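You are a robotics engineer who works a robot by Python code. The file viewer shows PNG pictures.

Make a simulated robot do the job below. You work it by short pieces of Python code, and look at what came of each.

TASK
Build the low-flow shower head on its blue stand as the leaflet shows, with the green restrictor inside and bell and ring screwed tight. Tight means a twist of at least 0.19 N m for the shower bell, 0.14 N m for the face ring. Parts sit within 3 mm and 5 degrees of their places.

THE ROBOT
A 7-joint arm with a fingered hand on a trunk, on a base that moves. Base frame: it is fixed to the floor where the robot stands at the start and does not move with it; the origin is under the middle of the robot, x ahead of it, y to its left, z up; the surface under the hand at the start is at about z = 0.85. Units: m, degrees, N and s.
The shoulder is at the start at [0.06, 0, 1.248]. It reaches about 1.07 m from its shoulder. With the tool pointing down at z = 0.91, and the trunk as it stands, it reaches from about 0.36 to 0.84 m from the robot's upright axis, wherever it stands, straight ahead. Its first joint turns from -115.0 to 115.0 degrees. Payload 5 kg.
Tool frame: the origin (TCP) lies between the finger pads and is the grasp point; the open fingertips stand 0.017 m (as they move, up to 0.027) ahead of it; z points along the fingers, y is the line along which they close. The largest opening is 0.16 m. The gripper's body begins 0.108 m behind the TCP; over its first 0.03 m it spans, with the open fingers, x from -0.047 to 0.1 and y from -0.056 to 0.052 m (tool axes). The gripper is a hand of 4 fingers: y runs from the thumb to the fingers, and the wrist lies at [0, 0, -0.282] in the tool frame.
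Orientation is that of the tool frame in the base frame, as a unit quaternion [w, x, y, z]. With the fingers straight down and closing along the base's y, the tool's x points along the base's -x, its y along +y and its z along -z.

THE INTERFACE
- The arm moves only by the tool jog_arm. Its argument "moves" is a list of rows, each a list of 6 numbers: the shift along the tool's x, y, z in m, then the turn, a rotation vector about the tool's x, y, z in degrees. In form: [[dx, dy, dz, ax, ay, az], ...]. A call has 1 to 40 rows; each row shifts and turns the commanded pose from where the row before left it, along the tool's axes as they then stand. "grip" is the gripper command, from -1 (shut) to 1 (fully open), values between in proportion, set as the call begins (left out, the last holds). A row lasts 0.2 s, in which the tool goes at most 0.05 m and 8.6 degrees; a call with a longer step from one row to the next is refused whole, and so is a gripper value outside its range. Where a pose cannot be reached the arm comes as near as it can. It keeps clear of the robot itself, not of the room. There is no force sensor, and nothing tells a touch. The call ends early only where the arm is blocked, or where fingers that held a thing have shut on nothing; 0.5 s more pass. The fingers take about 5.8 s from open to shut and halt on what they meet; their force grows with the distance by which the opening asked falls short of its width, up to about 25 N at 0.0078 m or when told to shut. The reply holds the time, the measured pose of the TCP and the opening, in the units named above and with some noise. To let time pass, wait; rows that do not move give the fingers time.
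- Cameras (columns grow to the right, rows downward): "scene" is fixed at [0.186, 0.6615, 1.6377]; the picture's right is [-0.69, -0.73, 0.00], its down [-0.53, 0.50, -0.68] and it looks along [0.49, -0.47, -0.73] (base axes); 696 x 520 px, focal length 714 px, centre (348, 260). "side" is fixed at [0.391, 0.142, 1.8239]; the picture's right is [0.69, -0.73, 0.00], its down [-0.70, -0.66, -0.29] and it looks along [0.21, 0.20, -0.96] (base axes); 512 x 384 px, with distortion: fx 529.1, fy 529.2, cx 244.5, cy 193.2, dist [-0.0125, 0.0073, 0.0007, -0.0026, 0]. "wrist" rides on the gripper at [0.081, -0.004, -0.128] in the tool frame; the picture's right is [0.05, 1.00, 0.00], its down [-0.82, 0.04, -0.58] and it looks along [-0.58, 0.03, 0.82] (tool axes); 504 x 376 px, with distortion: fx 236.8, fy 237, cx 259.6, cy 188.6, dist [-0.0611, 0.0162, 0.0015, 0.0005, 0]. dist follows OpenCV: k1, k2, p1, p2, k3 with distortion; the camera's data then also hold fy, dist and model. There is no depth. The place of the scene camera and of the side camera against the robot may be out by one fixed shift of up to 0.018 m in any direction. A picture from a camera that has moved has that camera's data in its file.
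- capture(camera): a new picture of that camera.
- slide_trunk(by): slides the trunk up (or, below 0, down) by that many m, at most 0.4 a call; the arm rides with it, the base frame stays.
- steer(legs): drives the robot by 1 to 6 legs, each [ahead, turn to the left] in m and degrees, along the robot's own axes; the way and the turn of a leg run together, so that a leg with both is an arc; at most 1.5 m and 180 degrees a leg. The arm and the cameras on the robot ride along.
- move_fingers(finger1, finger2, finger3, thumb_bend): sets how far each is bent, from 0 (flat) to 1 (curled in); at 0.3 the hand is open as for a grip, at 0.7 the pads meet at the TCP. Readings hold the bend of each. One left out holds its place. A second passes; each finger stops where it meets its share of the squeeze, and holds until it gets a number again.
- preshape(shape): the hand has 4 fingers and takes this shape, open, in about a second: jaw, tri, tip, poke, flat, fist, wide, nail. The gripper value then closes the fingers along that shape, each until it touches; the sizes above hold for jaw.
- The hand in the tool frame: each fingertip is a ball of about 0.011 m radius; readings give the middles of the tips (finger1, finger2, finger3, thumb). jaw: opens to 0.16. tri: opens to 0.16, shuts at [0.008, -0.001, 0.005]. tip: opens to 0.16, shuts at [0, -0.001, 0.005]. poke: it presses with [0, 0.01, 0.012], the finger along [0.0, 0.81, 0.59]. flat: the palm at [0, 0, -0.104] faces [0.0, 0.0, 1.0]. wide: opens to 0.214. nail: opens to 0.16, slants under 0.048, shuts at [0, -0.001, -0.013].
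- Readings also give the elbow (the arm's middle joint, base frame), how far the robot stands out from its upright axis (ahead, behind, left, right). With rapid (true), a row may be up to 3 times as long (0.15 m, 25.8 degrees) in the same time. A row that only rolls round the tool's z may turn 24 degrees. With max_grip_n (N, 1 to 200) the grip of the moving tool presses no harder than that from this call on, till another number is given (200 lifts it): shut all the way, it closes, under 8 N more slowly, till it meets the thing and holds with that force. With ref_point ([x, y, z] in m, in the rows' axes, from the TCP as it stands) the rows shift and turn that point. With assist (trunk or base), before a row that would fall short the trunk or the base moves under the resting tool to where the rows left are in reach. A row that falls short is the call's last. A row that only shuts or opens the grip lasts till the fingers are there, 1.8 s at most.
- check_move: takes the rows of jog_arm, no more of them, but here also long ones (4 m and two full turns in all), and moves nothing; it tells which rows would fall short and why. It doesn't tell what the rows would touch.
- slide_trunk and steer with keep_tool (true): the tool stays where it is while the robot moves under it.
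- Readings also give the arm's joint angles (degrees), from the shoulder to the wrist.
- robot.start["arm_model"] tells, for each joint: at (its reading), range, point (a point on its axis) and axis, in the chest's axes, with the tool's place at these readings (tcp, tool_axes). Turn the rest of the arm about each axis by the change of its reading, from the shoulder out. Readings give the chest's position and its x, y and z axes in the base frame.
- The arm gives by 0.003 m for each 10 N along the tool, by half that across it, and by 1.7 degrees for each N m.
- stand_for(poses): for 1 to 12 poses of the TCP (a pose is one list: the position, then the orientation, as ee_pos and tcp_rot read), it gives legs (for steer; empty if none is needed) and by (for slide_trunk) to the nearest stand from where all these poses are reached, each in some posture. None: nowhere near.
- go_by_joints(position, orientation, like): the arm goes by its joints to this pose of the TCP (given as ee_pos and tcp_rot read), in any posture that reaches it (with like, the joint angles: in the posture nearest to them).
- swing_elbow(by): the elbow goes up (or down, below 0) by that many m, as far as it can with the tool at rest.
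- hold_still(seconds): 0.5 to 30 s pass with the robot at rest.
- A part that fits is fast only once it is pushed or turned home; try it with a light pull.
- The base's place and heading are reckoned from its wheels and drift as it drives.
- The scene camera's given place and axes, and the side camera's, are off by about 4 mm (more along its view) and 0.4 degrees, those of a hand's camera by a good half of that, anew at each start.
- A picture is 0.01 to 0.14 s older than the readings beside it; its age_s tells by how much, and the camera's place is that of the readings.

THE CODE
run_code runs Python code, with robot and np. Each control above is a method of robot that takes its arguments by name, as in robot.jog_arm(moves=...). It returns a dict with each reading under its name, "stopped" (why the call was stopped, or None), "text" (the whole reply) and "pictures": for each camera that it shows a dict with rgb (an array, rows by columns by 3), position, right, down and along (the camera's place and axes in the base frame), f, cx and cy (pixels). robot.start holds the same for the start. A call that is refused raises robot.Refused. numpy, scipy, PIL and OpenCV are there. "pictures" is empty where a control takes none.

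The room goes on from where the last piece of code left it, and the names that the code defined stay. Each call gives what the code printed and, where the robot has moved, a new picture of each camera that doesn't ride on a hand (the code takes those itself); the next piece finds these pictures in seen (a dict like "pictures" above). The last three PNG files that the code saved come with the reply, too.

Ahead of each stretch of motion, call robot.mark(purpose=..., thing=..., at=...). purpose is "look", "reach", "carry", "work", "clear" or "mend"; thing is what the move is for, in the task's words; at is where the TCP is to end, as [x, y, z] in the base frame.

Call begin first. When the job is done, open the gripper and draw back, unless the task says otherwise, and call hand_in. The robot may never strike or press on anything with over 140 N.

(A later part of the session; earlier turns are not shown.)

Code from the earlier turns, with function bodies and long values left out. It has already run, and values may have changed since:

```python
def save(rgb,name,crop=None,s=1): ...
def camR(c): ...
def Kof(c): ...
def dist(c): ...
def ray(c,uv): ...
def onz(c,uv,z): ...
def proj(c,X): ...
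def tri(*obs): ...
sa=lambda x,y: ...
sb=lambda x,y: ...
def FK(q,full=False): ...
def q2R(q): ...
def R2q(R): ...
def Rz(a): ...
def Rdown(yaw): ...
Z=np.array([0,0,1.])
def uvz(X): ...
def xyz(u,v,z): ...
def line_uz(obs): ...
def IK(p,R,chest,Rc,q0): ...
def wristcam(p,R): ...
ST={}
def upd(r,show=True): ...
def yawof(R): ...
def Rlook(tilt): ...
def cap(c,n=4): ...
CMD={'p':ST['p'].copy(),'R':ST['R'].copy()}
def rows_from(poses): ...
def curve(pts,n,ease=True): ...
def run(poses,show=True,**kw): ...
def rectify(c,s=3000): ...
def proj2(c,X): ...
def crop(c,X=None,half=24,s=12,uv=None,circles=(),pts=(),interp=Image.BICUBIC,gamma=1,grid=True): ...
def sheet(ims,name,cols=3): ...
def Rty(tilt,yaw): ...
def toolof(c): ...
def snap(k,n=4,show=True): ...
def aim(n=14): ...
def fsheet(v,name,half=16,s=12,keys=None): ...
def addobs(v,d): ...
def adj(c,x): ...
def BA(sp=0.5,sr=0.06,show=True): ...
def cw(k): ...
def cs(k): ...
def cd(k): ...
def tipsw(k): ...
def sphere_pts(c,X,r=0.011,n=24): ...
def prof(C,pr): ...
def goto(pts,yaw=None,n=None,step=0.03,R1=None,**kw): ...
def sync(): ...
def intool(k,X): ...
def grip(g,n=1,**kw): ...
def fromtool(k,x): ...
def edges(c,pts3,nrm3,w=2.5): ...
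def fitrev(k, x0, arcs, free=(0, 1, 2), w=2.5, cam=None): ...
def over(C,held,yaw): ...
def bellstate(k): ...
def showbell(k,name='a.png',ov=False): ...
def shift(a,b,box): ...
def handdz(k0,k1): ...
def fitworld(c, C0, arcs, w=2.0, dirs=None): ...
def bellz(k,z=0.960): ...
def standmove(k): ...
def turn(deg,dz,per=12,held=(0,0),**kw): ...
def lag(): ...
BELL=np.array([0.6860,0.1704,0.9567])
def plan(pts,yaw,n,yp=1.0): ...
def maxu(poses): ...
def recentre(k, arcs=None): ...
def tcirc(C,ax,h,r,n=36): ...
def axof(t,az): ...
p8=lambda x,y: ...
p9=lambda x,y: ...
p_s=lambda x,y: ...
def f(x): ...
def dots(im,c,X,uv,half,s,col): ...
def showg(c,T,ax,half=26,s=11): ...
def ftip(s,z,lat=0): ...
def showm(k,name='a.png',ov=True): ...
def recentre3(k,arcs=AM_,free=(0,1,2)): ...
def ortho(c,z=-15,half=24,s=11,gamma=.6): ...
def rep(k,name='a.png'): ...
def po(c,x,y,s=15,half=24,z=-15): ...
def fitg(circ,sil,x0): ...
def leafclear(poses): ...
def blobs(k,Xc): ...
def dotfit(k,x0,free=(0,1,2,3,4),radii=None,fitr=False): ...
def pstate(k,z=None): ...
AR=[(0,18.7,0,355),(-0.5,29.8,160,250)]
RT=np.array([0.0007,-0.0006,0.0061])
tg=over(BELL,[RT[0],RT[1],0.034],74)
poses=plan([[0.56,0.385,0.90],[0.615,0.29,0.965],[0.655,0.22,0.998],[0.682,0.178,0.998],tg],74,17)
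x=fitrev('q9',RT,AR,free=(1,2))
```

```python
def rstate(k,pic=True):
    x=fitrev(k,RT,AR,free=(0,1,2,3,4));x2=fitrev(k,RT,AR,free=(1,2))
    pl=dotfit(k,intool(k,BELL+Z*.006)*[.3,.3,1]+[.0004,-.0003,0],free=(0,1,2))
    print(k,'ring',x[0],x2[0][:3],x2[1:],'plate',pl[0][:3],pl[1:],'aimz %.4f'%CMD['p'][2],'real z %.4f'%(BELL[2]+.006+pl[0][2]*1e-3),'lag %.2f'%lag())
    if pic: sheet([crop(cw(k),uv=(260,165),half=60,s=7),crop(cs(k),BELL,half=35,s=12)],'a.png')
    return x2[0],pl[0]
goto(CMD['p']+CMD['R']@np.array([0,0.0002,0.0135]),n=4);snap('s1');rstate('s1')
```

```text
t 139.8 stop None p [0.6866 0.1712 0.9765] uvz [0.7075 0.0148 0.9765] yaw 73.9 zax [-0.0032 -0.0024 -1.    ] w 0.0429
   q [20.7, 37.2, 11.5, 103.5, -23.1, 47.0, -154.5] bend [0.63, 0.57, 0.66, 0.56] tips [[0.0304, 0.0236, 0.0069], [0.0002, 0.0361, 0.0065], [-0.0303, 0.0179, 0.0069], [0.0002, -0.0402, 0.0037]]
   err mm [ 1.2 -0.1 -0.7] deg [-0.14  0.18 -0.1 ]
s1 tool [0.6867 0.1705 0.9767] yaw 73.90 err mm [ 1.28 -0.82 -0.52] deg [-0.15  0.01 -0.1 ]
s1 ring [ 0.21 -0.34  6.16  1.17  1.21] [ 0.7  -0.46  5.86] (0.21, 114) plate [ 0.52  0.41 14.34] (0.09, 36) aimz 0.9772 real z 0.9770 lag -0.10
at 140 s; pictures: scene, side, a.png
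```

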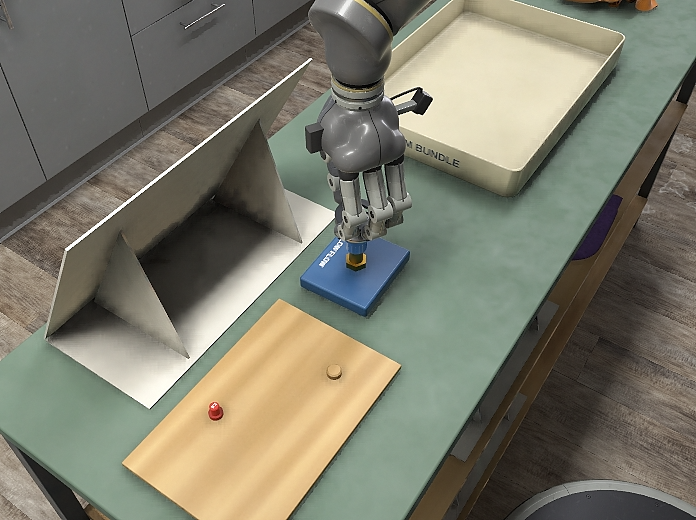

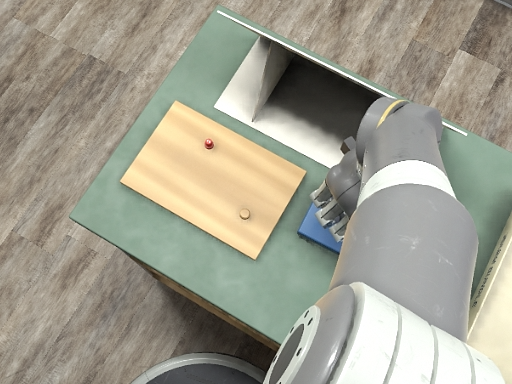

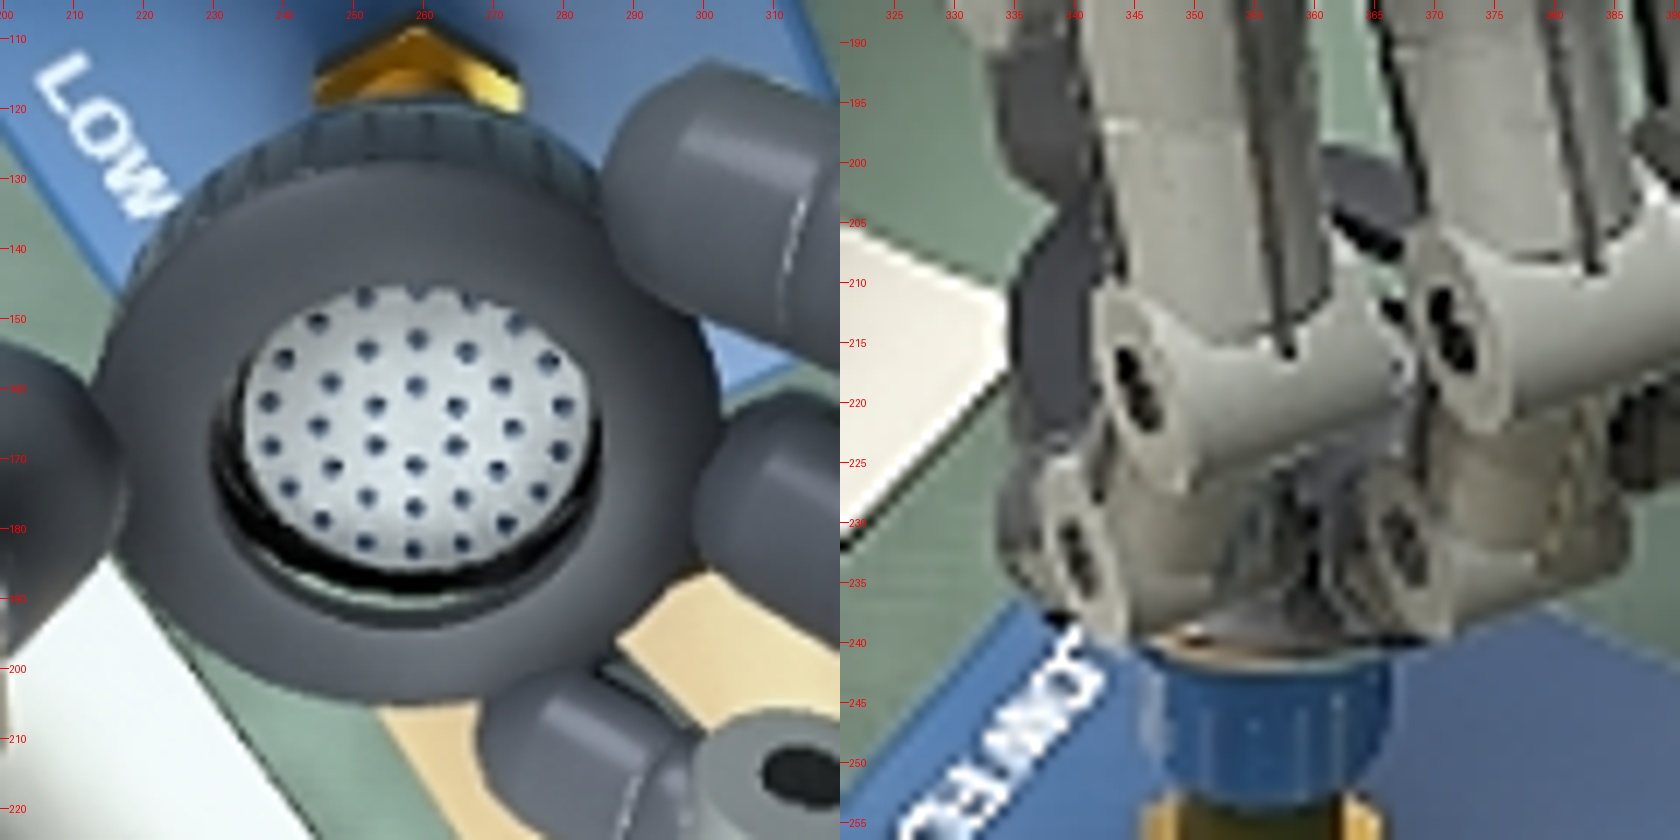

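```python
p0=CMD['p'].copy();R=CMD['R']
run([(p0+R@np.array(d),R) for d in [[0,.0009,0.0002],[0,.0009,.001],[0,.0009,.0028],[0,.0009,.0048]]]);snap('s2');a,b=rstate('s2')
if a[2]>5.5 and BELL[2]+.006+b[2]*1e-3-CMD['p'][2]<0.0008:
    goto(CMD['p']-Z*.0025,n=2);snap('s3');a,b=rstate('s3')
```

```text
t 140.9 stop None p [0.6837 0.1716 0.9722] uvz [0.7047 0.0159 0.9722] yaw 73.9 zax [-0.0032 -0.0024 -1.    ] w 0.0429
   q [20.6, 37.5, 11.5, 103.8, -23.1, 46.3, -154.1] bend [0.63, 0.57, 0.66, 0.56] tips [[0.0304, 0.0236, 0.0069], [0.0002, 0.0361, 0.0065], [-0.0303, 0.0179, 0.0069], [0.0002, -0.0402, 0.0037]]
   err mm [-0.9  0.1 -0.2] deg [-0.14  0.18 -0.1 ]
s2 tool [0.6846 0.171  0.9734] yaw 73.89 err mm [ 0.   -0.56  0.96] deg [-0.24  0.03 -0.11]
s2 ring [-0.44 -0.41  7.    0.77  1.04] [ 0.7  -0.5   5.82] (0.19, 115) plate [ 0.58 -0.76  9.9 ] (0.049, 36) aimz 0.9724 real z 0.9726 lag -0.10
t 141.5 stop None p [0.6856 0.1716 0.9696] uvz [0.7066 0.0154 0.9696] yaw 73.9 zax [-0.0032 -0.0024 -1.    ] w 0.0429
   q [20.6, 37.7, 11.5, 103.8, -23.1, 46.1, -154.0] bend [0.63, 0.57, 0.66, 0.56] tips [[0.0304, 0.0236, 0.0069], [0.0002, 0.0361, 0.0065], [-0.0303, 0.0179, 0.0069], [0.0002, -0.0402, 0.0037]]
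   err mm [ 1.   0.1 -0.3] deg [-0.14  0.18 -0.1 ]
s3 tool [0.686  0.1708 0.9719] yaw 74.01 err mm [ 1.48 -0.78  2.01] deg [-0.13  0.02  0.01]
s3 ring [-1.18 -0.42  8.19  0.66 -0.32] [ 0.7  -0.48  5.61] (0.19, 113) plate [ 0.93 -0.48  8.02] (0.05, 36) aimz 0.9699 real z 0.9707 lag -0.05
at 142 s; pictures: scene, side, a.png
```

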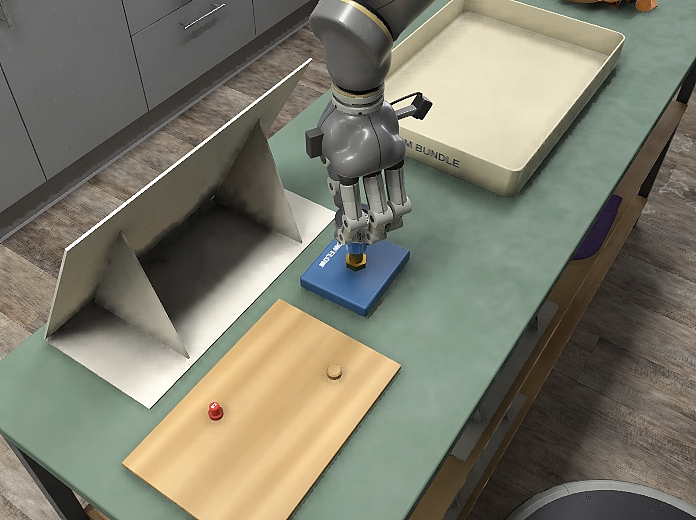

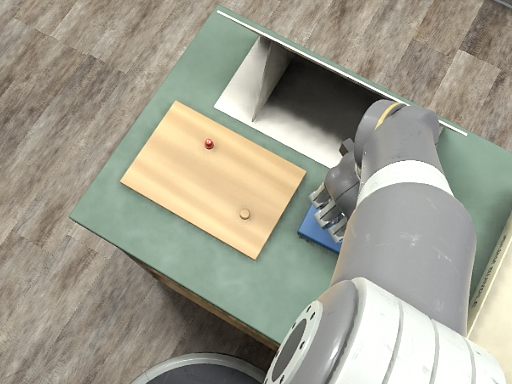

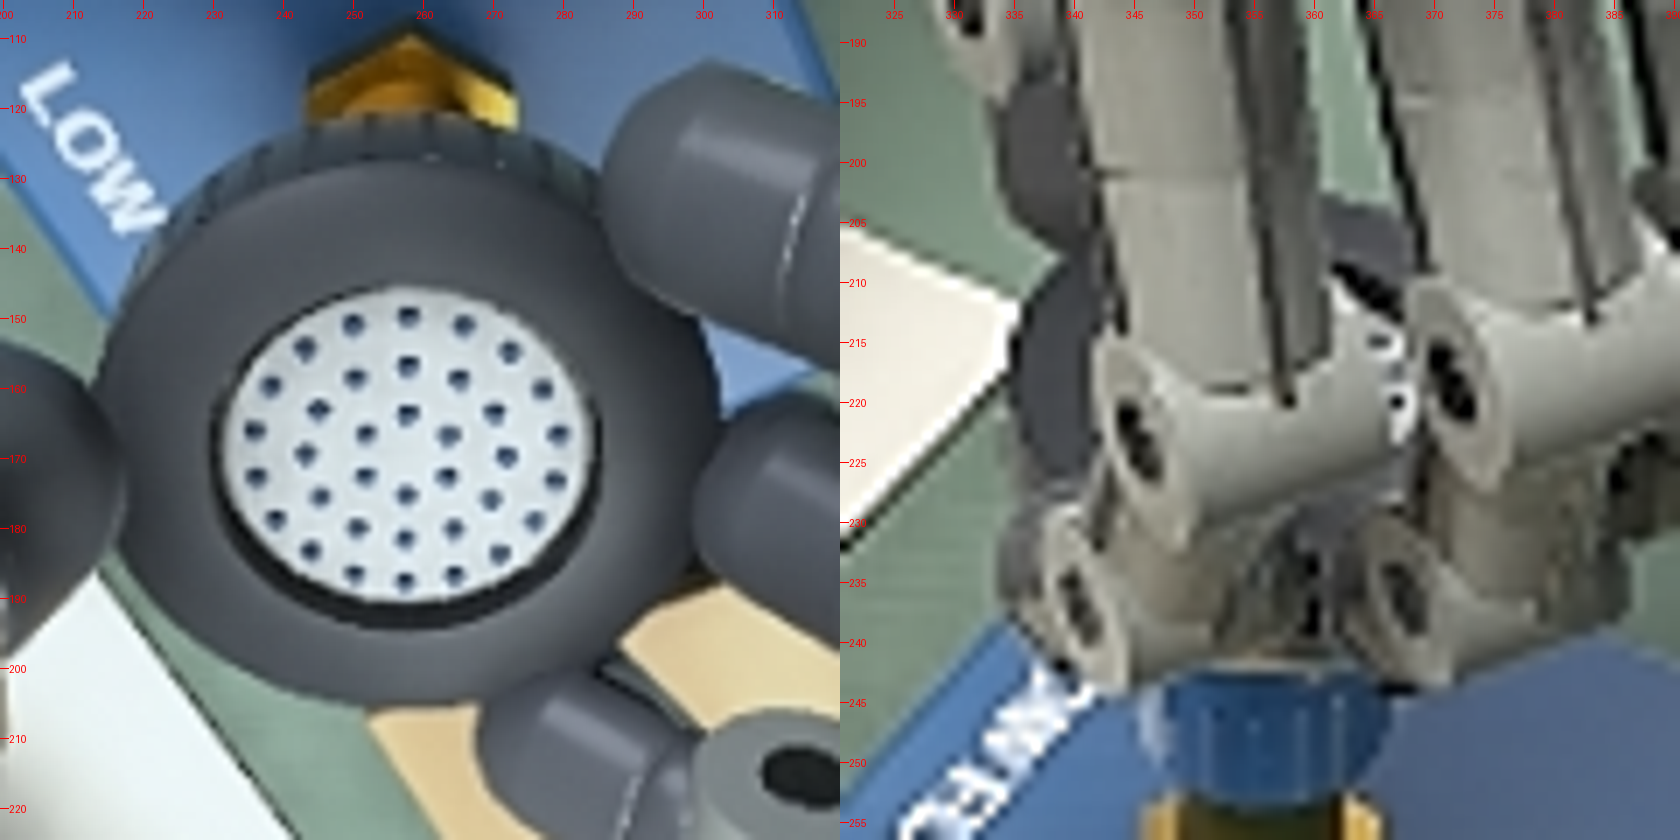

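```python
goto(CMD['p']-Z*.0015,n=2);snap('s4');a,b=rstate('s4',False)
robot.mark(purpose='work',thing='face ring',at=[BELL[0],BELL[1],0.965])
if b[2]-a[2]>1.5:
    turn(104,-.0008,held=(0.8,-.5));snap('s5');rstate('s5');print(standmove('s5'))
```

```text
t 142.0 stop None p [0.6854 0.1715 0.9694] uvz [0.7064 0.0154 0.9694] yaw 73.9 zax [-0.0016 -0.0012 -1.    ] w 0.0431
   q [20.7, 37.7, 11.5, 103.8, -23.0, 46.0, -154.0] bend [0.63, 0.57, 0.67, 0.56] tips [[0.0304, 0.0236, 0.0069], [0.0002, 0.0361, 0.0065], [-0.0303, 0.0179, 0.0069], [0.0002, -0.0402, 0.0037]]
   err mm [ 0.8 -0.   1. ] deg [-0.07  0.09 -0.1 ]
s4 tool [0.6859 0.1707 0.9717] yaw 74.01 err mm [ 1.31 -0.83  3.32] deg [-0.06 -0.04  0.01]
s4 ring [-0.8  -0.58  7.03  0.32  0.37] [ 0.7  -0.59  5.19] (0.21, 114) plate [ 0.81 -0.62  7.76] (0.049, 36) aimz 0.9684 real z 0.9705 lag -0.05
t 144.4 stop None p [0.6887 0.1694 0.969 ] uvz [0.7091 0.0126 0.969 ] yaw -29.91 zax [ 0.0053 -0.0035 -1.    ] w 0.0432
   q [1.0, 38.2, -13.7, 103.5, 0.9, 46.1, -69.1] bend [0.63, 0.57, 0.66, 0.56] tips [[0.0304, 0.0236, 0.0069], [0.0002, 0.0361, 0.0065], [-0.0303, 0.0179, 0.0069], [0.0002, -0.0402, 0.0037]]
   err mm [ 1.9 -0.9  1.4] deg [-0.2  -0.3   0.09]
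s5 tool [0.6878 0.1695 0.9691] yaw -29.93 err mm [ 0.96 -0.88  1.48] deg [-0.12 -0.16  0.07]
s5 ring [-3.71 -0.53 12.55  4.09 -3.75] [ 0.7  -0.47  4.86] (0.28, 120) plate [ 0.88 -0.19  7.3 ] (0.046, 36) aimz 0.9676 real z 0.9700 lag 0.08
[array([0.23, 0.04]), array([-0.  , -0.09]), array([-0.14,  0.5 ])]
at 144 s; pictures: scene, side, a.png
```

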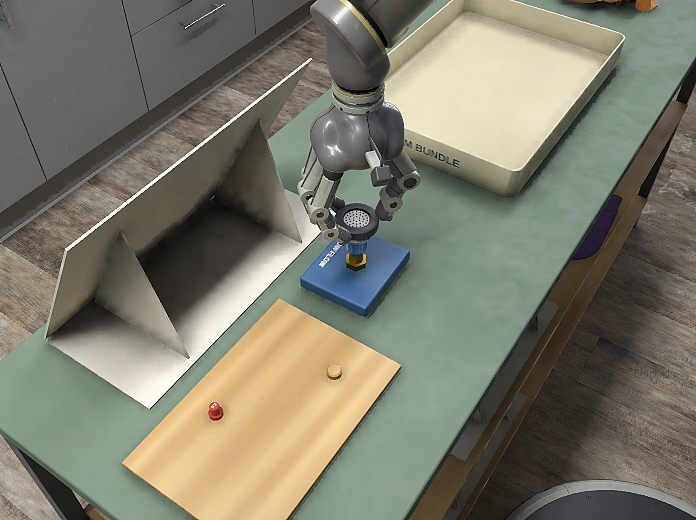

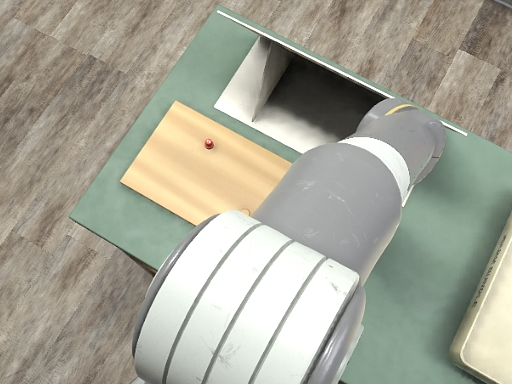

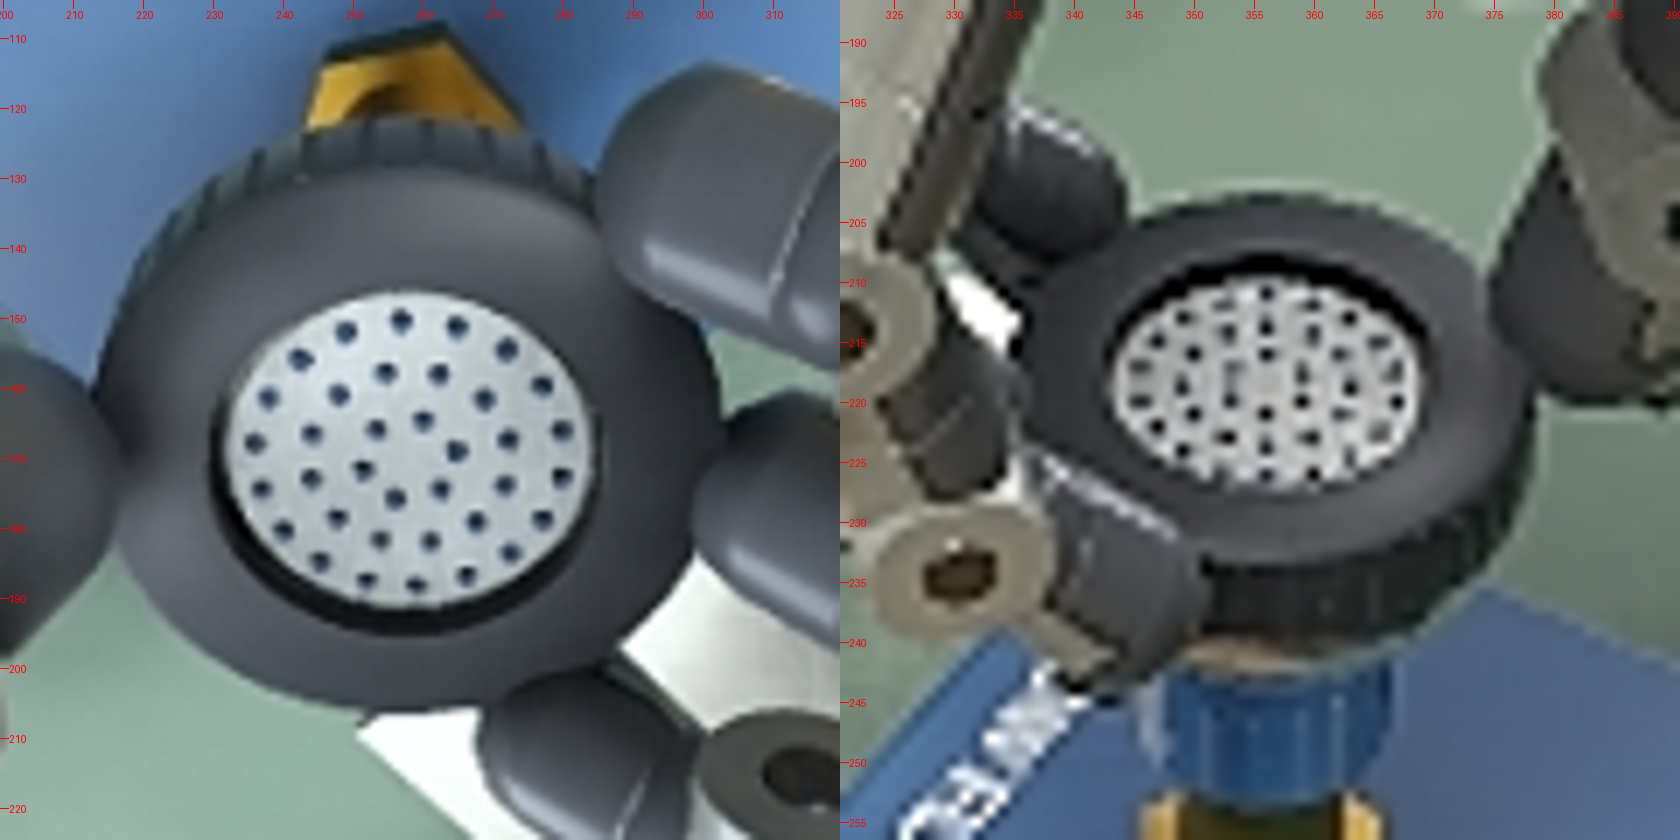

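```python
AR=[(-0.5,29.8,175,245),(0,18.7,150,210)]
def ringz(k,z=0.965): return fitworld(cs(k),np.r_[BELL[:2],z],[(-0.5,29.8,140,200)],w=1.6,dirs=[Z])
def rstate(k,pic=True,gap=2.0):
    pl=dotfit(k,intool(k,BELL+Z*.006)*[.3,.3,1]+[.0004,-.0003,0],free=(0,1,2));q=pl[0]
    x=fitrev(k,np.array([q[0],q[1],q[2]-gap])*1e-3,[(-0.5,29.8,178,245),(-12.6,29.8,-50,25)],free=(1,2))
    print(k,'ring',x[0][:3],x[1:],'plate',q[:3],pl[1:],'ring top over plate top %.2f'%(q[2]-x[0][2]),'aimz %.4f'%CMD['p'][2],'real z %.4f'%(BELL[2]+.006+q[2]*1e-3),'lag %.2f'%lag())
    if pic: sheet([crop(cw(k),uv=(260,165),half=60,s=7),crop(cs(k),BELL,half=35,s=12)],'a.png')
    return x[0],q
rstate('s4',False);rstate('s5',False);print(ringz('s5'))
for i in range(3):
    turn(96,-.0004,held=(0.9,-.5));k='s%d'%(6+i);snap(k);rstate(k,gap=1.8-.5*i)
    if i==1: print(ringz(k,.9645),standmove(k))
    if lag()>0.4 or ST['r']['stopped']: break
```

```text
s4 ring [ 0.81 -0.84  5.58] (0.1, 60) plate [ 0.81 -0.62  7.76] (0.049, 36) ring top over plate top 2.18 aimz 0.9676 real z 0.9705 lag 0.08
s5 ring [ 0.88 -0.52  5.1 ] (0.12, 57) plate [ 0.88 -0.19  7.3 ] (0.046, 36) ring top over plate top 2.20 aimz 0.9676 real z 0.9700 lag 0.08
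(array([0.686 , 0.1704, 0.965 ]), 0.11, 31)
t 146.3 stop None p [0.6853 0.1679 0.9691] uvz [0.7055 0.0119 0.9691] yaw -126.1 zax [-0.0018 -0.0054 -1.    ] w 0.0432
   q [-17.6, 44.1, -38.3, 103.6, 22.6, 53.1, 7.1] bend [0.63, 0.57, 0.66, 0.56] tips [[0.0299, 0.0238, 0.0057], [0.0002, 0.0361, 0.0065], [-0.0303, 0.0179, 0.0069], [0.0005, -0.0393, 0.0043]]
   err mm [-0.5 -1.4  1.9] deg [-0.31  0.1  -0.1 ]
s6 tool [0.6858 0.1679 0.9689] yaw -125.91 err mm [ 0.04 -1.39  1.71] deg [-0.35  0.12  0.09]
s6 ring [ 0.93 -0.41  5.15] (0.1, 58) plate [ 0.93 -0.51  6.97] (0.047, 36) ring top over plate top 1.82 aimz 0.9672 real z 0.9697 lag -0.00
t 148.3 stop None p [0.6843 0.1694 0.9695] uvz [0.7048 0.0136 0.9695] yaw 137.91 zax [-0.0049  0.004  -1.    ] w 0.043
   q [-32.0, 57.3, -60.8, 103.9, 41.0, 68.6, 83.8] bend [0.63, 0.57, 0.66, 0.57] tips [[0.0299, 0.0238, 0.0057], [-0.0002, 0.0366, 0.0059], [-0.0303, 0.0179, 0.0069], [0.0005, -0.0393, 0.0043]]
   err mm [-0.6 -1.1  2.7] deg [ 0.23  0.28 -0.09]
s7 tool [0.6826 0.1694 0.9697] yaw 137.94 err mm [-2.3  -1.08  2.87] deg [ 0.08  0.26 -0.06]
s7 ring [ 0.73 -0.55  5.36] (0.37, 54) plate [ 0.73 -0.47  6.4 ] (0.038, 36) ring top over plate top 1.04 aimz 0.9668 real z 0.9691 lag -0.07
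(array([0.686 , 0.1704, 0.9638]), 0.11, 31) [array([ 0.05, -0.05]), array([-0.05, -0.1 ]), array([ 0.02, -0.07])]
t 150.2 stop None p [0.6864 0.1722 0.9677] uvz [0.7075 0.0158 0.9677] yaw 41.73 zax [-0.0007  0.0019 -1.    ] w 0.0428
   q [-39.0, 74.4, -77.9, 103.6, 51.0, 89.4, 165.4] bend [0.63, 0.57, 0.66, 0.56] tips [[0.0299, 0.0238, 0.0057], [-0.0006, 0.0356, 0.0067], [-0.0303, 0.0179, 0.0069], [-0.0007, -0.0398, 0.0032]]
   err mm [0.2 0.9 1.3] deg [ 0.11  0.04 -0.27]
s8 tool [0.6879 0.1721 0.9691] yaw 41.82 err mm [1.62 0.83 2.69] deg [ 0.17 -0.11 -0.18]
s8 ring [ 0.46 -0.9   6.22] (0.11, 56) plate [ 0.46 -0.33  6.23] (0.049, 36) ring top over plate top 0.01 aimz 0.9664 real z 0.9689 lag -0.23
at 150 s; pictures: scene, side, a.png
```

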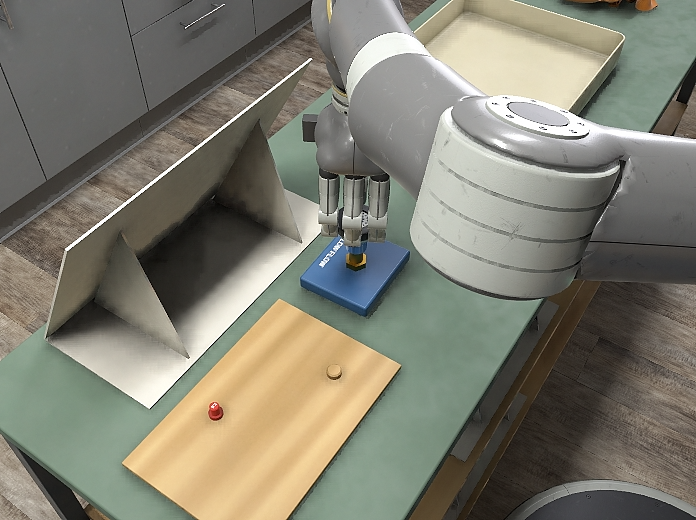

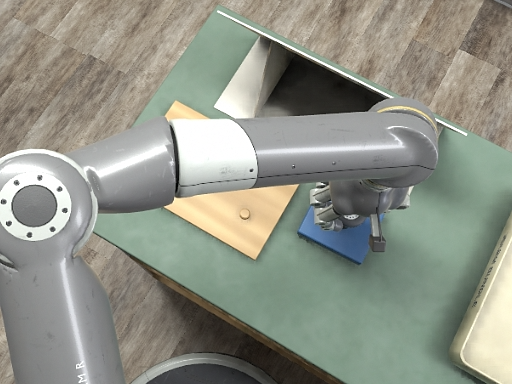

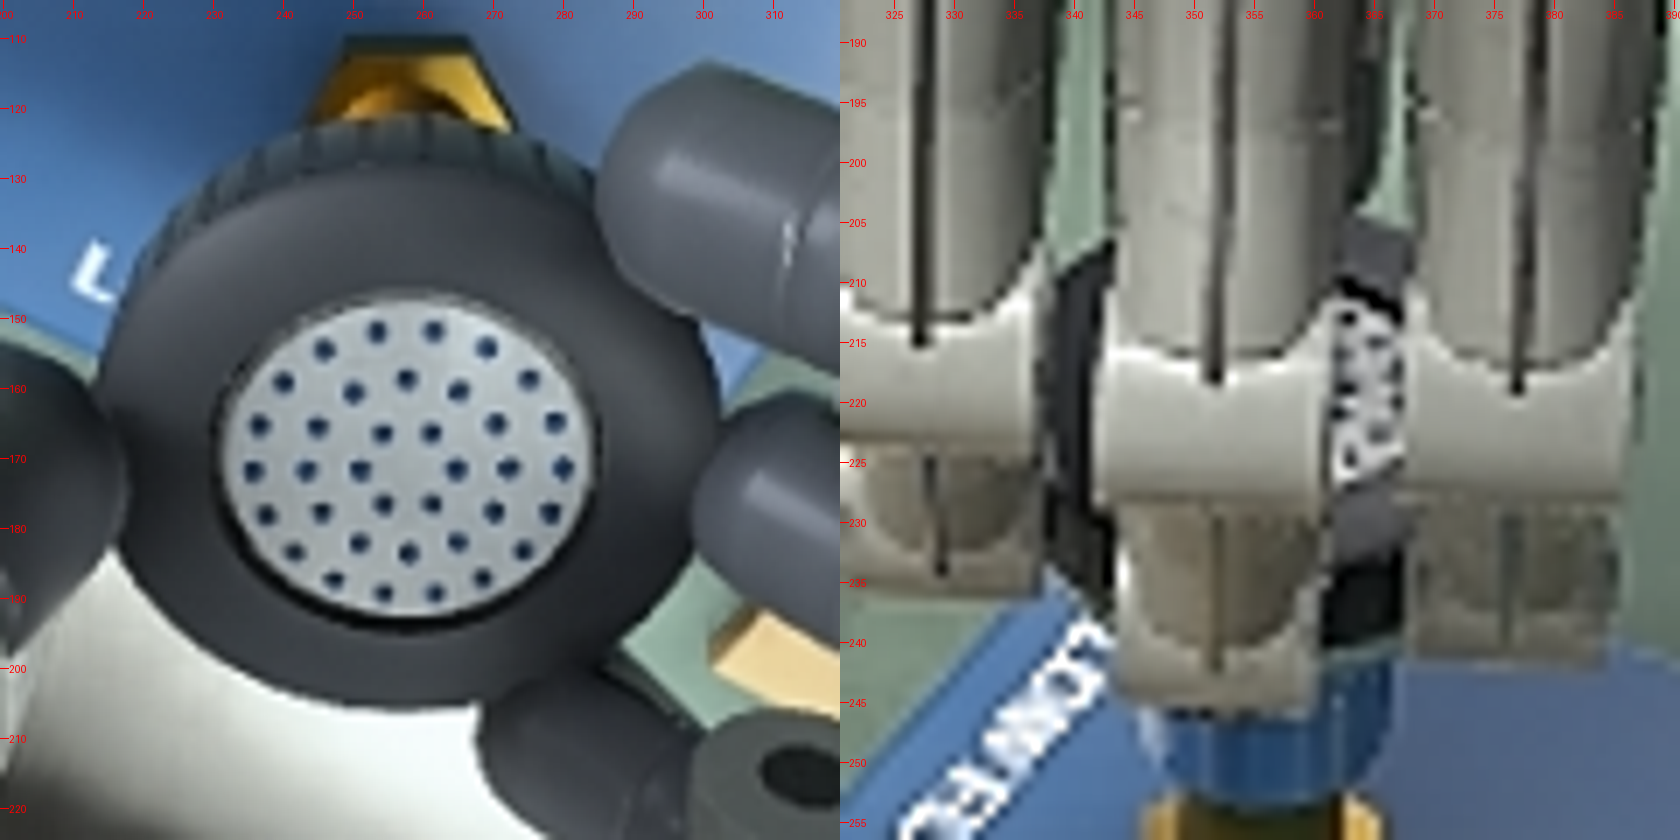

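```python
grip(0.0,show=False)
if ST['r']['width']<0.074: run([(CMD['p'],CMD['R'])],show=False)
turn(-396,0.9620-CMD['p'][2],per=22,held=(0.3,-.6));snap('w0');a,q=rstate('w0',False,gap=0.3)
grip(-1,max_grip_n=12)
for i,dg in enumerate([108,96,96,96]):
    turn(dg,-dg/360*.002,held=(1.0,-.5));k='w%d'%(i+1);snap(k);rstate(k,gap=-.2-.55*i)
    if i in(0,2): print(ringz(k,.9626-.0005*i),standmove(k))
    if lag()>0.3 or ST['r']['stopped']: break
```

```text
t 155.6 stop None p [0.686  0.1716 0.9635] uvz [0.707  0.0154 0.9635] yaw 78.39 zax [ 0.001  -0.0044 -1.    ] w 0.0809
   q [21.0, 38.5, 12.0, 103.8, -24.0, 45.4, -157.5] bend [0.5, 0.5, 0.5, 0.5] tips [[0.0303, 0.0513, 0.0056], [-0.0001, 0.0508, 0.0068], [-0.0301, 0.0512, 0.0063], [0.0001, -0.0532, 0.0034]]
   err mm [0.6 0.9 1.5] deg [-0.25 -0.06  0.39]
w0 tool [0.6854 0.1723 0.9638] yaw 78.42 err mm [0.06 1.58 1.78] deg [-0.23  0.01  0.42]
w0 ring [-0.2  -0.18  0.78] (0.1, 59) plate [-0.2   0.03  1.07] (0.047, 36) ring top over plate top 0.29 aimz 0.9620 real z 0.9638 lag 0.40
t 158.3 stop None p [0.6866 0.1719 0.9629] uvz [0.7076 0.0155 0.9629] yaw 77.98 zax [-0.0003 -0.0028 -1.    ] w 0.0455
   q [21.0, 38.6, 11.9, 103.6, -23.8, 45.5, -157.3] bend [0.63, 0.56, 0.65, 0.56] tips [[0.0302, 0.0248, 0.006], [0.0, 0.0379, 0.0064], [-0.03, 0.0209, 0.0061], [0.0, -0.0395, 0.0041]]
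   err mm [1.2 1.2 0.9] deg [-0.16  0.02 -0.02]
t 160.5 stop None p [0.6872 0.1688 0.9617] uvz [0.7075 0.0124 0.9617] yaw -30.27 zax [ 0.  0. -1.] w 0.0455
   q [1.2, 38.9, -13.6, 103.6, 1.9, 45.4, -69.4] bend [0.63, 0.56, 0.65, 0.56] tips [[0.0302, 0.0235, 0.0061], [0.0, 0.0379, 0.0064], [-0.03, 0.0209, 0.0061], [0.0, -0.0395, 0.0041]]
   err mm [ 0.2 -1.4  0.3] deg [ 0.    0.   -0.27]
w1 tool [0.6874 0.1691 0.962 ] yaw -30.23 err mm [ 0.35 -1.12  0.55] deg [ 0.17 -0.05 -0.23]
w1 ring [ 0.26  0.57 -0.22] (0.19, 55) plate [0.26 0.85 0.09] (0.041, 36) ring top over plate top 0.31 aimz 0.9614 real z 0.9628 lag -0.25
(array([0.686 , 0.1704, 0.963 ]), 0.2, 31) [array([0.27, 0.08]), array([-0.04, -0.1 ]), array([-0.13,  0.49])]
t 162.4 stop None p [0.685  0.1679 0.9615] uvz [0.7052 0.012  0.9615] yaw -126.51 zax [-0.      0.0045 -1.    ] w 0.0455
   q [-17.4, 44.7, -38.1, 104.0, 24.5, 52.2, 6.5] bend [0.63, 0.56, 0.65, 0.56] tips [[0.0302, 0.0235, 0.0061], [0.0, 0.0379, 0.0064], [-0.03, 0.0209, 0.0061], [0.0, -0.0395, 0.0041]]
   err mm [-0.7 -1.3  0.6] deg [ 0.26  0.   -0.51]
w2 tool [0.6857 0.1676 0.9618] yaw -126.37 err mm [-0.02 -1.59  0.95] deg [ 0.22 -0.17 -0.37]
w2 ring [ 0.46  0.75 -0.63] (0.1, 57) plate [ 0.46  0.5  -0.6 ] (0.038, 36) ring top over plate top 0.03 aimz 0.9609 real z 0.9621 lag -0.44
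t 164.4 stop None p [0.6856 0.1704 0.9619] uvz [0.7063 0.0143 0.9619] yaw 137.8 zax [-0.0045 -0.0004 -1.    ] w 0.0439
   q [-31.9, 58.0, -60.4, 103.8, 41.9, 68.0, 83.8] bend [0.63, 0.56, 0.65, 0.57] tips [[0.0304, 0.0245, 0.0074], [0.0, 0.0379, 0.0064], [-0.03, 0.0209, 0.0061], [0.0001, -0.0392, 0.0037]]
   err mm [ 0.8 -0.2  1.6] deg [-0.02  0.26 -0.2 ]
w3 tool [0.6852 0.1707 0.9625] yaw 137.78 err mm [0.37 0.12 2.18] deg [-0.06  0.06 -0.22]
w3 ring [0.05 0.69 0.49] (0.19, 53) plate [ 0.05  0.7  -0.68] (0.04, 36) ring top over plate top -1.17 aimz 0.9603 real z 0.9620 lag -0.21
(array([0.686 , 0.1704, 0.962 ]), 0.1, 30) [array([ 0.08, -0.01]), array([-0.09, -0.03]), array([-0.01, -0.1 ])]
t 166.3 stop None p [0.6873 0.1711 0.9616] uvz [0.7081 0.0146 0.9616] yaw 41.73 zax [ 0.0014 -0.0037 -1.    ] w 0.0439
   q [-39.1, 75.4, -77.8, 103.6, 52.0, 89.1, 165.4] bend [0.63, 0.56, 0.65, 0.57] tips [[0.0304, 0.0245, 0.0074], [0.0, 0.0379, 0.0064], [-0.0294, 0.0199, 0.0063], [-0.0005, -0.0404, 0.0047]]
   err mm [ 1.  -0.2  1.8] deg [-0.21 -0.08 -0.27]
w4 tool [0.6853 0.1703 0.9609] yaw 41.72 err mm [-1.01 -1.07  1.13] deg [-0.11 -0.14 -0.28]
w4 ring [0.04 0.25 0.43] (0.19, 57) plate [ 0.04  0.64 -1.43] (0.044, 36) ring top over plate top -1.86 aimz 0.9598 real z 0.9613 lag -0.27
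at 166 s; pictures: scene, side, a.png
```

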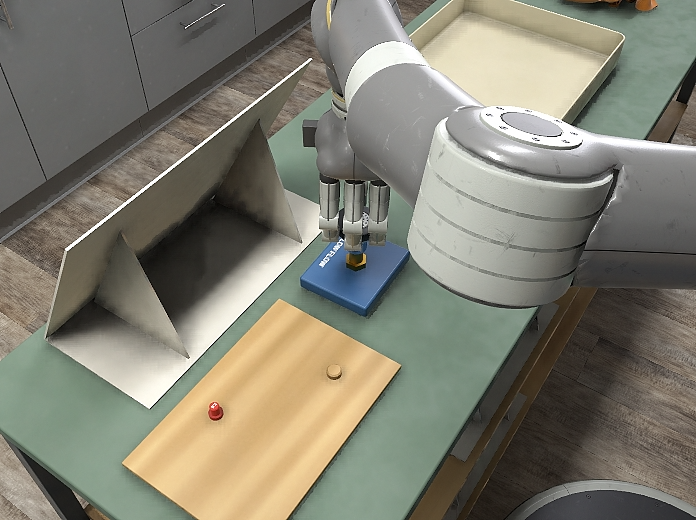

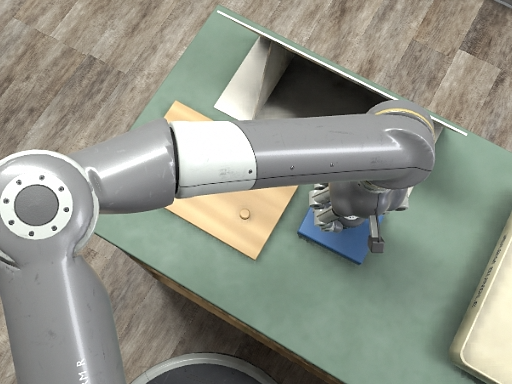

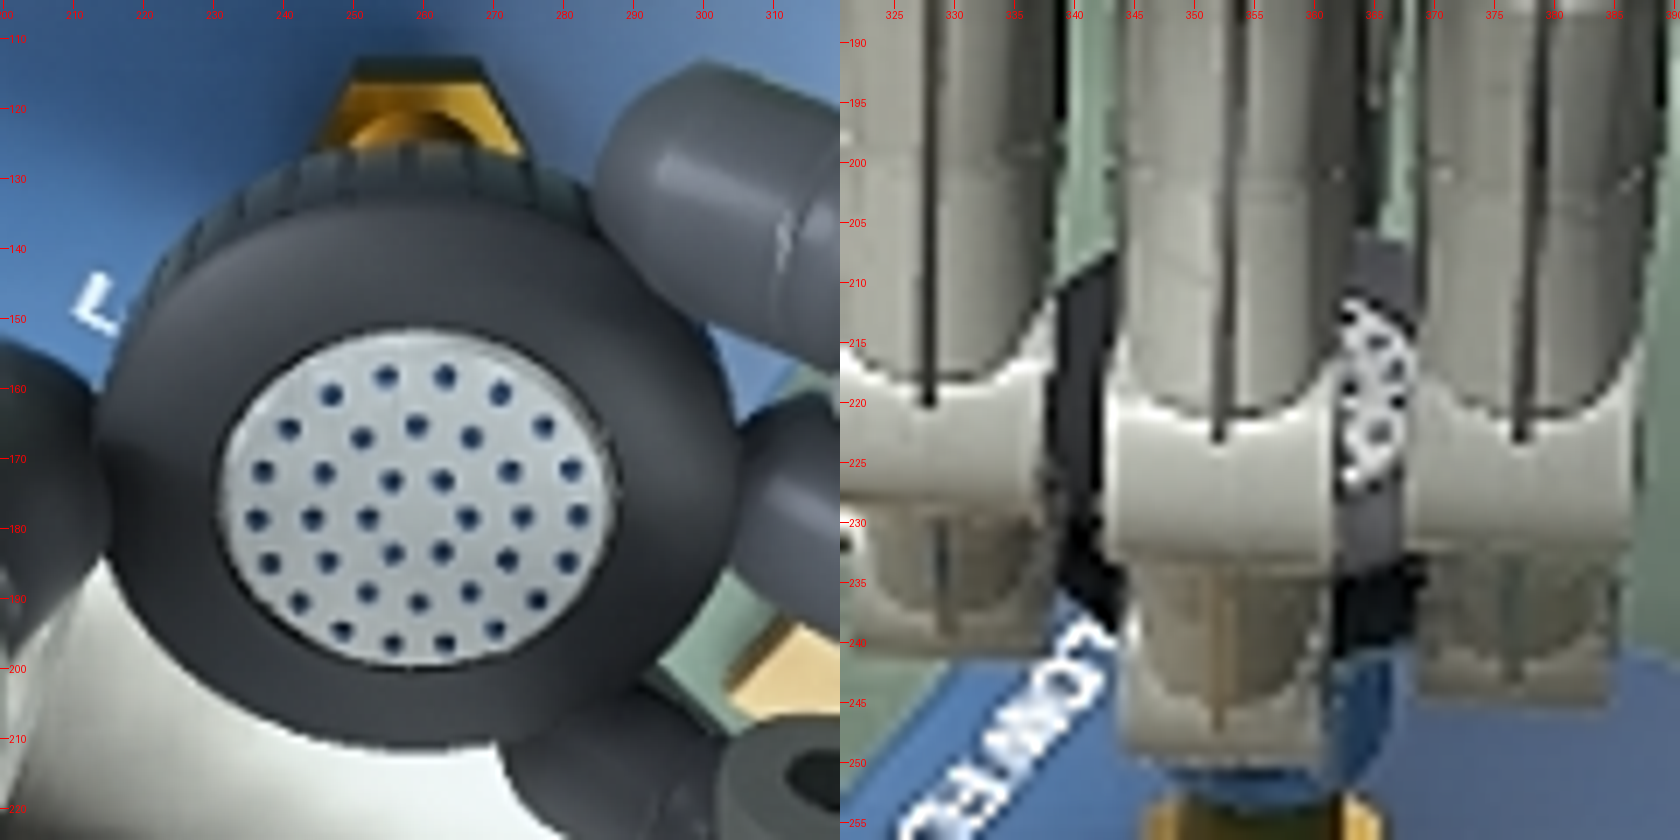

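```python
grip(0.0,show=False)
if ST['r']['width']<0.074: run([(CMD['p'],CMD['R'])],show=False)
turn(-396,0.0,per=22,held=(0.5,-.6));snap('x0');a,q=rstate('x0',False,gap=-1.6)
grip(-1,max_grip_n=10)
for i,dg in enumerate([108,72,60,48,36,36,36]):
    turn(dg,-dg/360*.0012,held=(1.0,-.5),show=False);k='x%d'%(i+1);snap(k);rstate(k,gap=-1.8-.2*i)
    if i in(0,3,4): print(ringz(k,.9605),standmove(k))
    if lag()>0.15 or ST['r']['stopped']: break
upd(ST['r'])
```

```text
t 171.9 stop None p [0.6858 0.1713 0.9604] uvz [0.7067 0.0151 0.9604] yaw 78.23 zax [ 0.0056 -0.0006 -1.    ] w 0.0798
   q [20.7, 38.6, 11.5, 104.0, -23.2, 44.5, -157.5] bend [0.5, 0.5, 0.5, 0.5] tips [[0.0301, 0.05, 0.006], [-0.0003, 0.0509, 0.0056], [-0.0298, 0.05, 0.0059], [-0.0005, -0.0535, 0.0037]]
   err mm [0.4 0.4 0.6] deg [-0.03 -0.32  0.23]
x0 tool [0.6853 0.1714 0.9621] yaw 78.25 err mm [-0.16  0.5   2.34] deg [ 0.06 -0.25  0.25]
x0 ring [-0.18  0.17  0.52] (0.11, 59) plate [-0.18  0.42 -1.37] (0.044, 36) ring top over plate top -1.89 aimz 0.9598 real z 0.9613 lag 0.24
t 174.8 stop None p [0.6851 0.1714 0.9608] uvz [0.706  0.0154 0.9608] yaw 77.66 zax [ 0.0044  0.001  -1.    ] w 0.0449
   q [20.7, 38.6, 11.4, 104.1, -23.0, 44.3, -157.1] bend [0.64, 0.57, 0.65, 0.56] tips [[0.0309, 0.024, 0.006], [0.0006, 0.0378, 0.0056], [-0.03, 0.0209, 0.0056], [0.0, -0.0407, 0.0041]]
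   err mm [-0.3  0.5  1. ] deg [ 0.06 -0.25 -0.34]
x1 tool [0.6879 0.1702 0.9601] yaw -30.30 err mm [ 0.87 -0.07  0.68] deg [ 0.19 -0.04 -0.3 ]
x1 ring [ 0.3  -0.66 -0.59] (0.16, 57) plate [ 0.3  -0.34 -2.34] (0.033, 36) ring top over plate top -1.75 aimz 0.9594 real z 0.9604 lag -0.29
(array([0.686 , 0.1704, 0.961 ]), 0.2, 31) [array([0.3 , 0.08]), array([-0.08, -0.11]), array([-0.17,  0.49])]
x2 tool [0.6865 0.1677 0.9606] yaw -102.16 err mm [ 0.3  -1.56  1.41] deg [-0.03 -0.11 -0.16]
x2 ring [ 0.24 -0.29 -0.92] (0.09, 58) plate [ 0.24 -0.34 -2.53] (0.049, 36) ring top over plate top -1.61 aimz 0.9592 real z 0.9602 lag -0.13
x3 tool [0.6855 0.1689 0.9601] yaw -162.15 err mm [ 0.38 -0.66  1.14] deg [-0.24  0.02 -0.15]
x3 ring [ 0.03 -0.06  0.01] (0.11, 59) plate [ 0.03 -0.21 -2.49] (0.054, 36) ring top over plate top -2.50 aimz 0.9590 real z 0.9602 lag -0.21
x4 tool [0.6842 0.1698 0.9597] yaw 150.04 err mm [-0.63 -0.59  0.82] deg [-0.25  0.01  0.04]
x4 ring [0.14 0.05 0.55] (0.16, 45) plate [ 0.14  0.04 -2.41] (0.041, 36) ring top over plate top -2.96 aimz 0.9588 real z 0.9603 lag 0.01
(array([0.686 , 0.1704, 0.9602]), 0.11, 31) [array([ 0.1 , -0.02]), array([-0.14, -0.09]), array([-0.06, -0.05])]
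x5 tool [0.685  0.1688 0.9622] yaw 114.29 err mm [-0.01 -2.24  3.51] deg [ 0.01 -0.12  0.29]
x5 ring [-1.52 -0.29  2.58] (0.11, 58) plate [-1.52 -0.31 -0.71] (0.049, 36) ring top over plate top -3.29 aimz 0.9587 real z 0.9620 lag 0.19
(array([0.686 , 0.1704, 0.96  ]), 0.1, 31) [array([ 0.17, -0.02]), array([-0.08, -0.08]), array([-0.04, -0.06])]
t 182.7 stop None p [0.6846 0.1693 0.9616] uvz [0.7051 0.0134 0.9616] yaw 114.08 zax [ 0.0044 -0.0005 -1.    ] w 0.0434
   q [-34.4, 62.2, -65.4, 104.1, 45.7, 72.7, 102.9] bend [0.65, 0.57, 0.64, 0.56] tips [[0.0295, 0.0212, 0.0065], [0.0006, 0.0378, 0.0056], [-0.0297, 0.0216, 0.0065], [0.0003, -0.0395, 0.0043]]
at 183 s; pictures: scene, side, a.png
```

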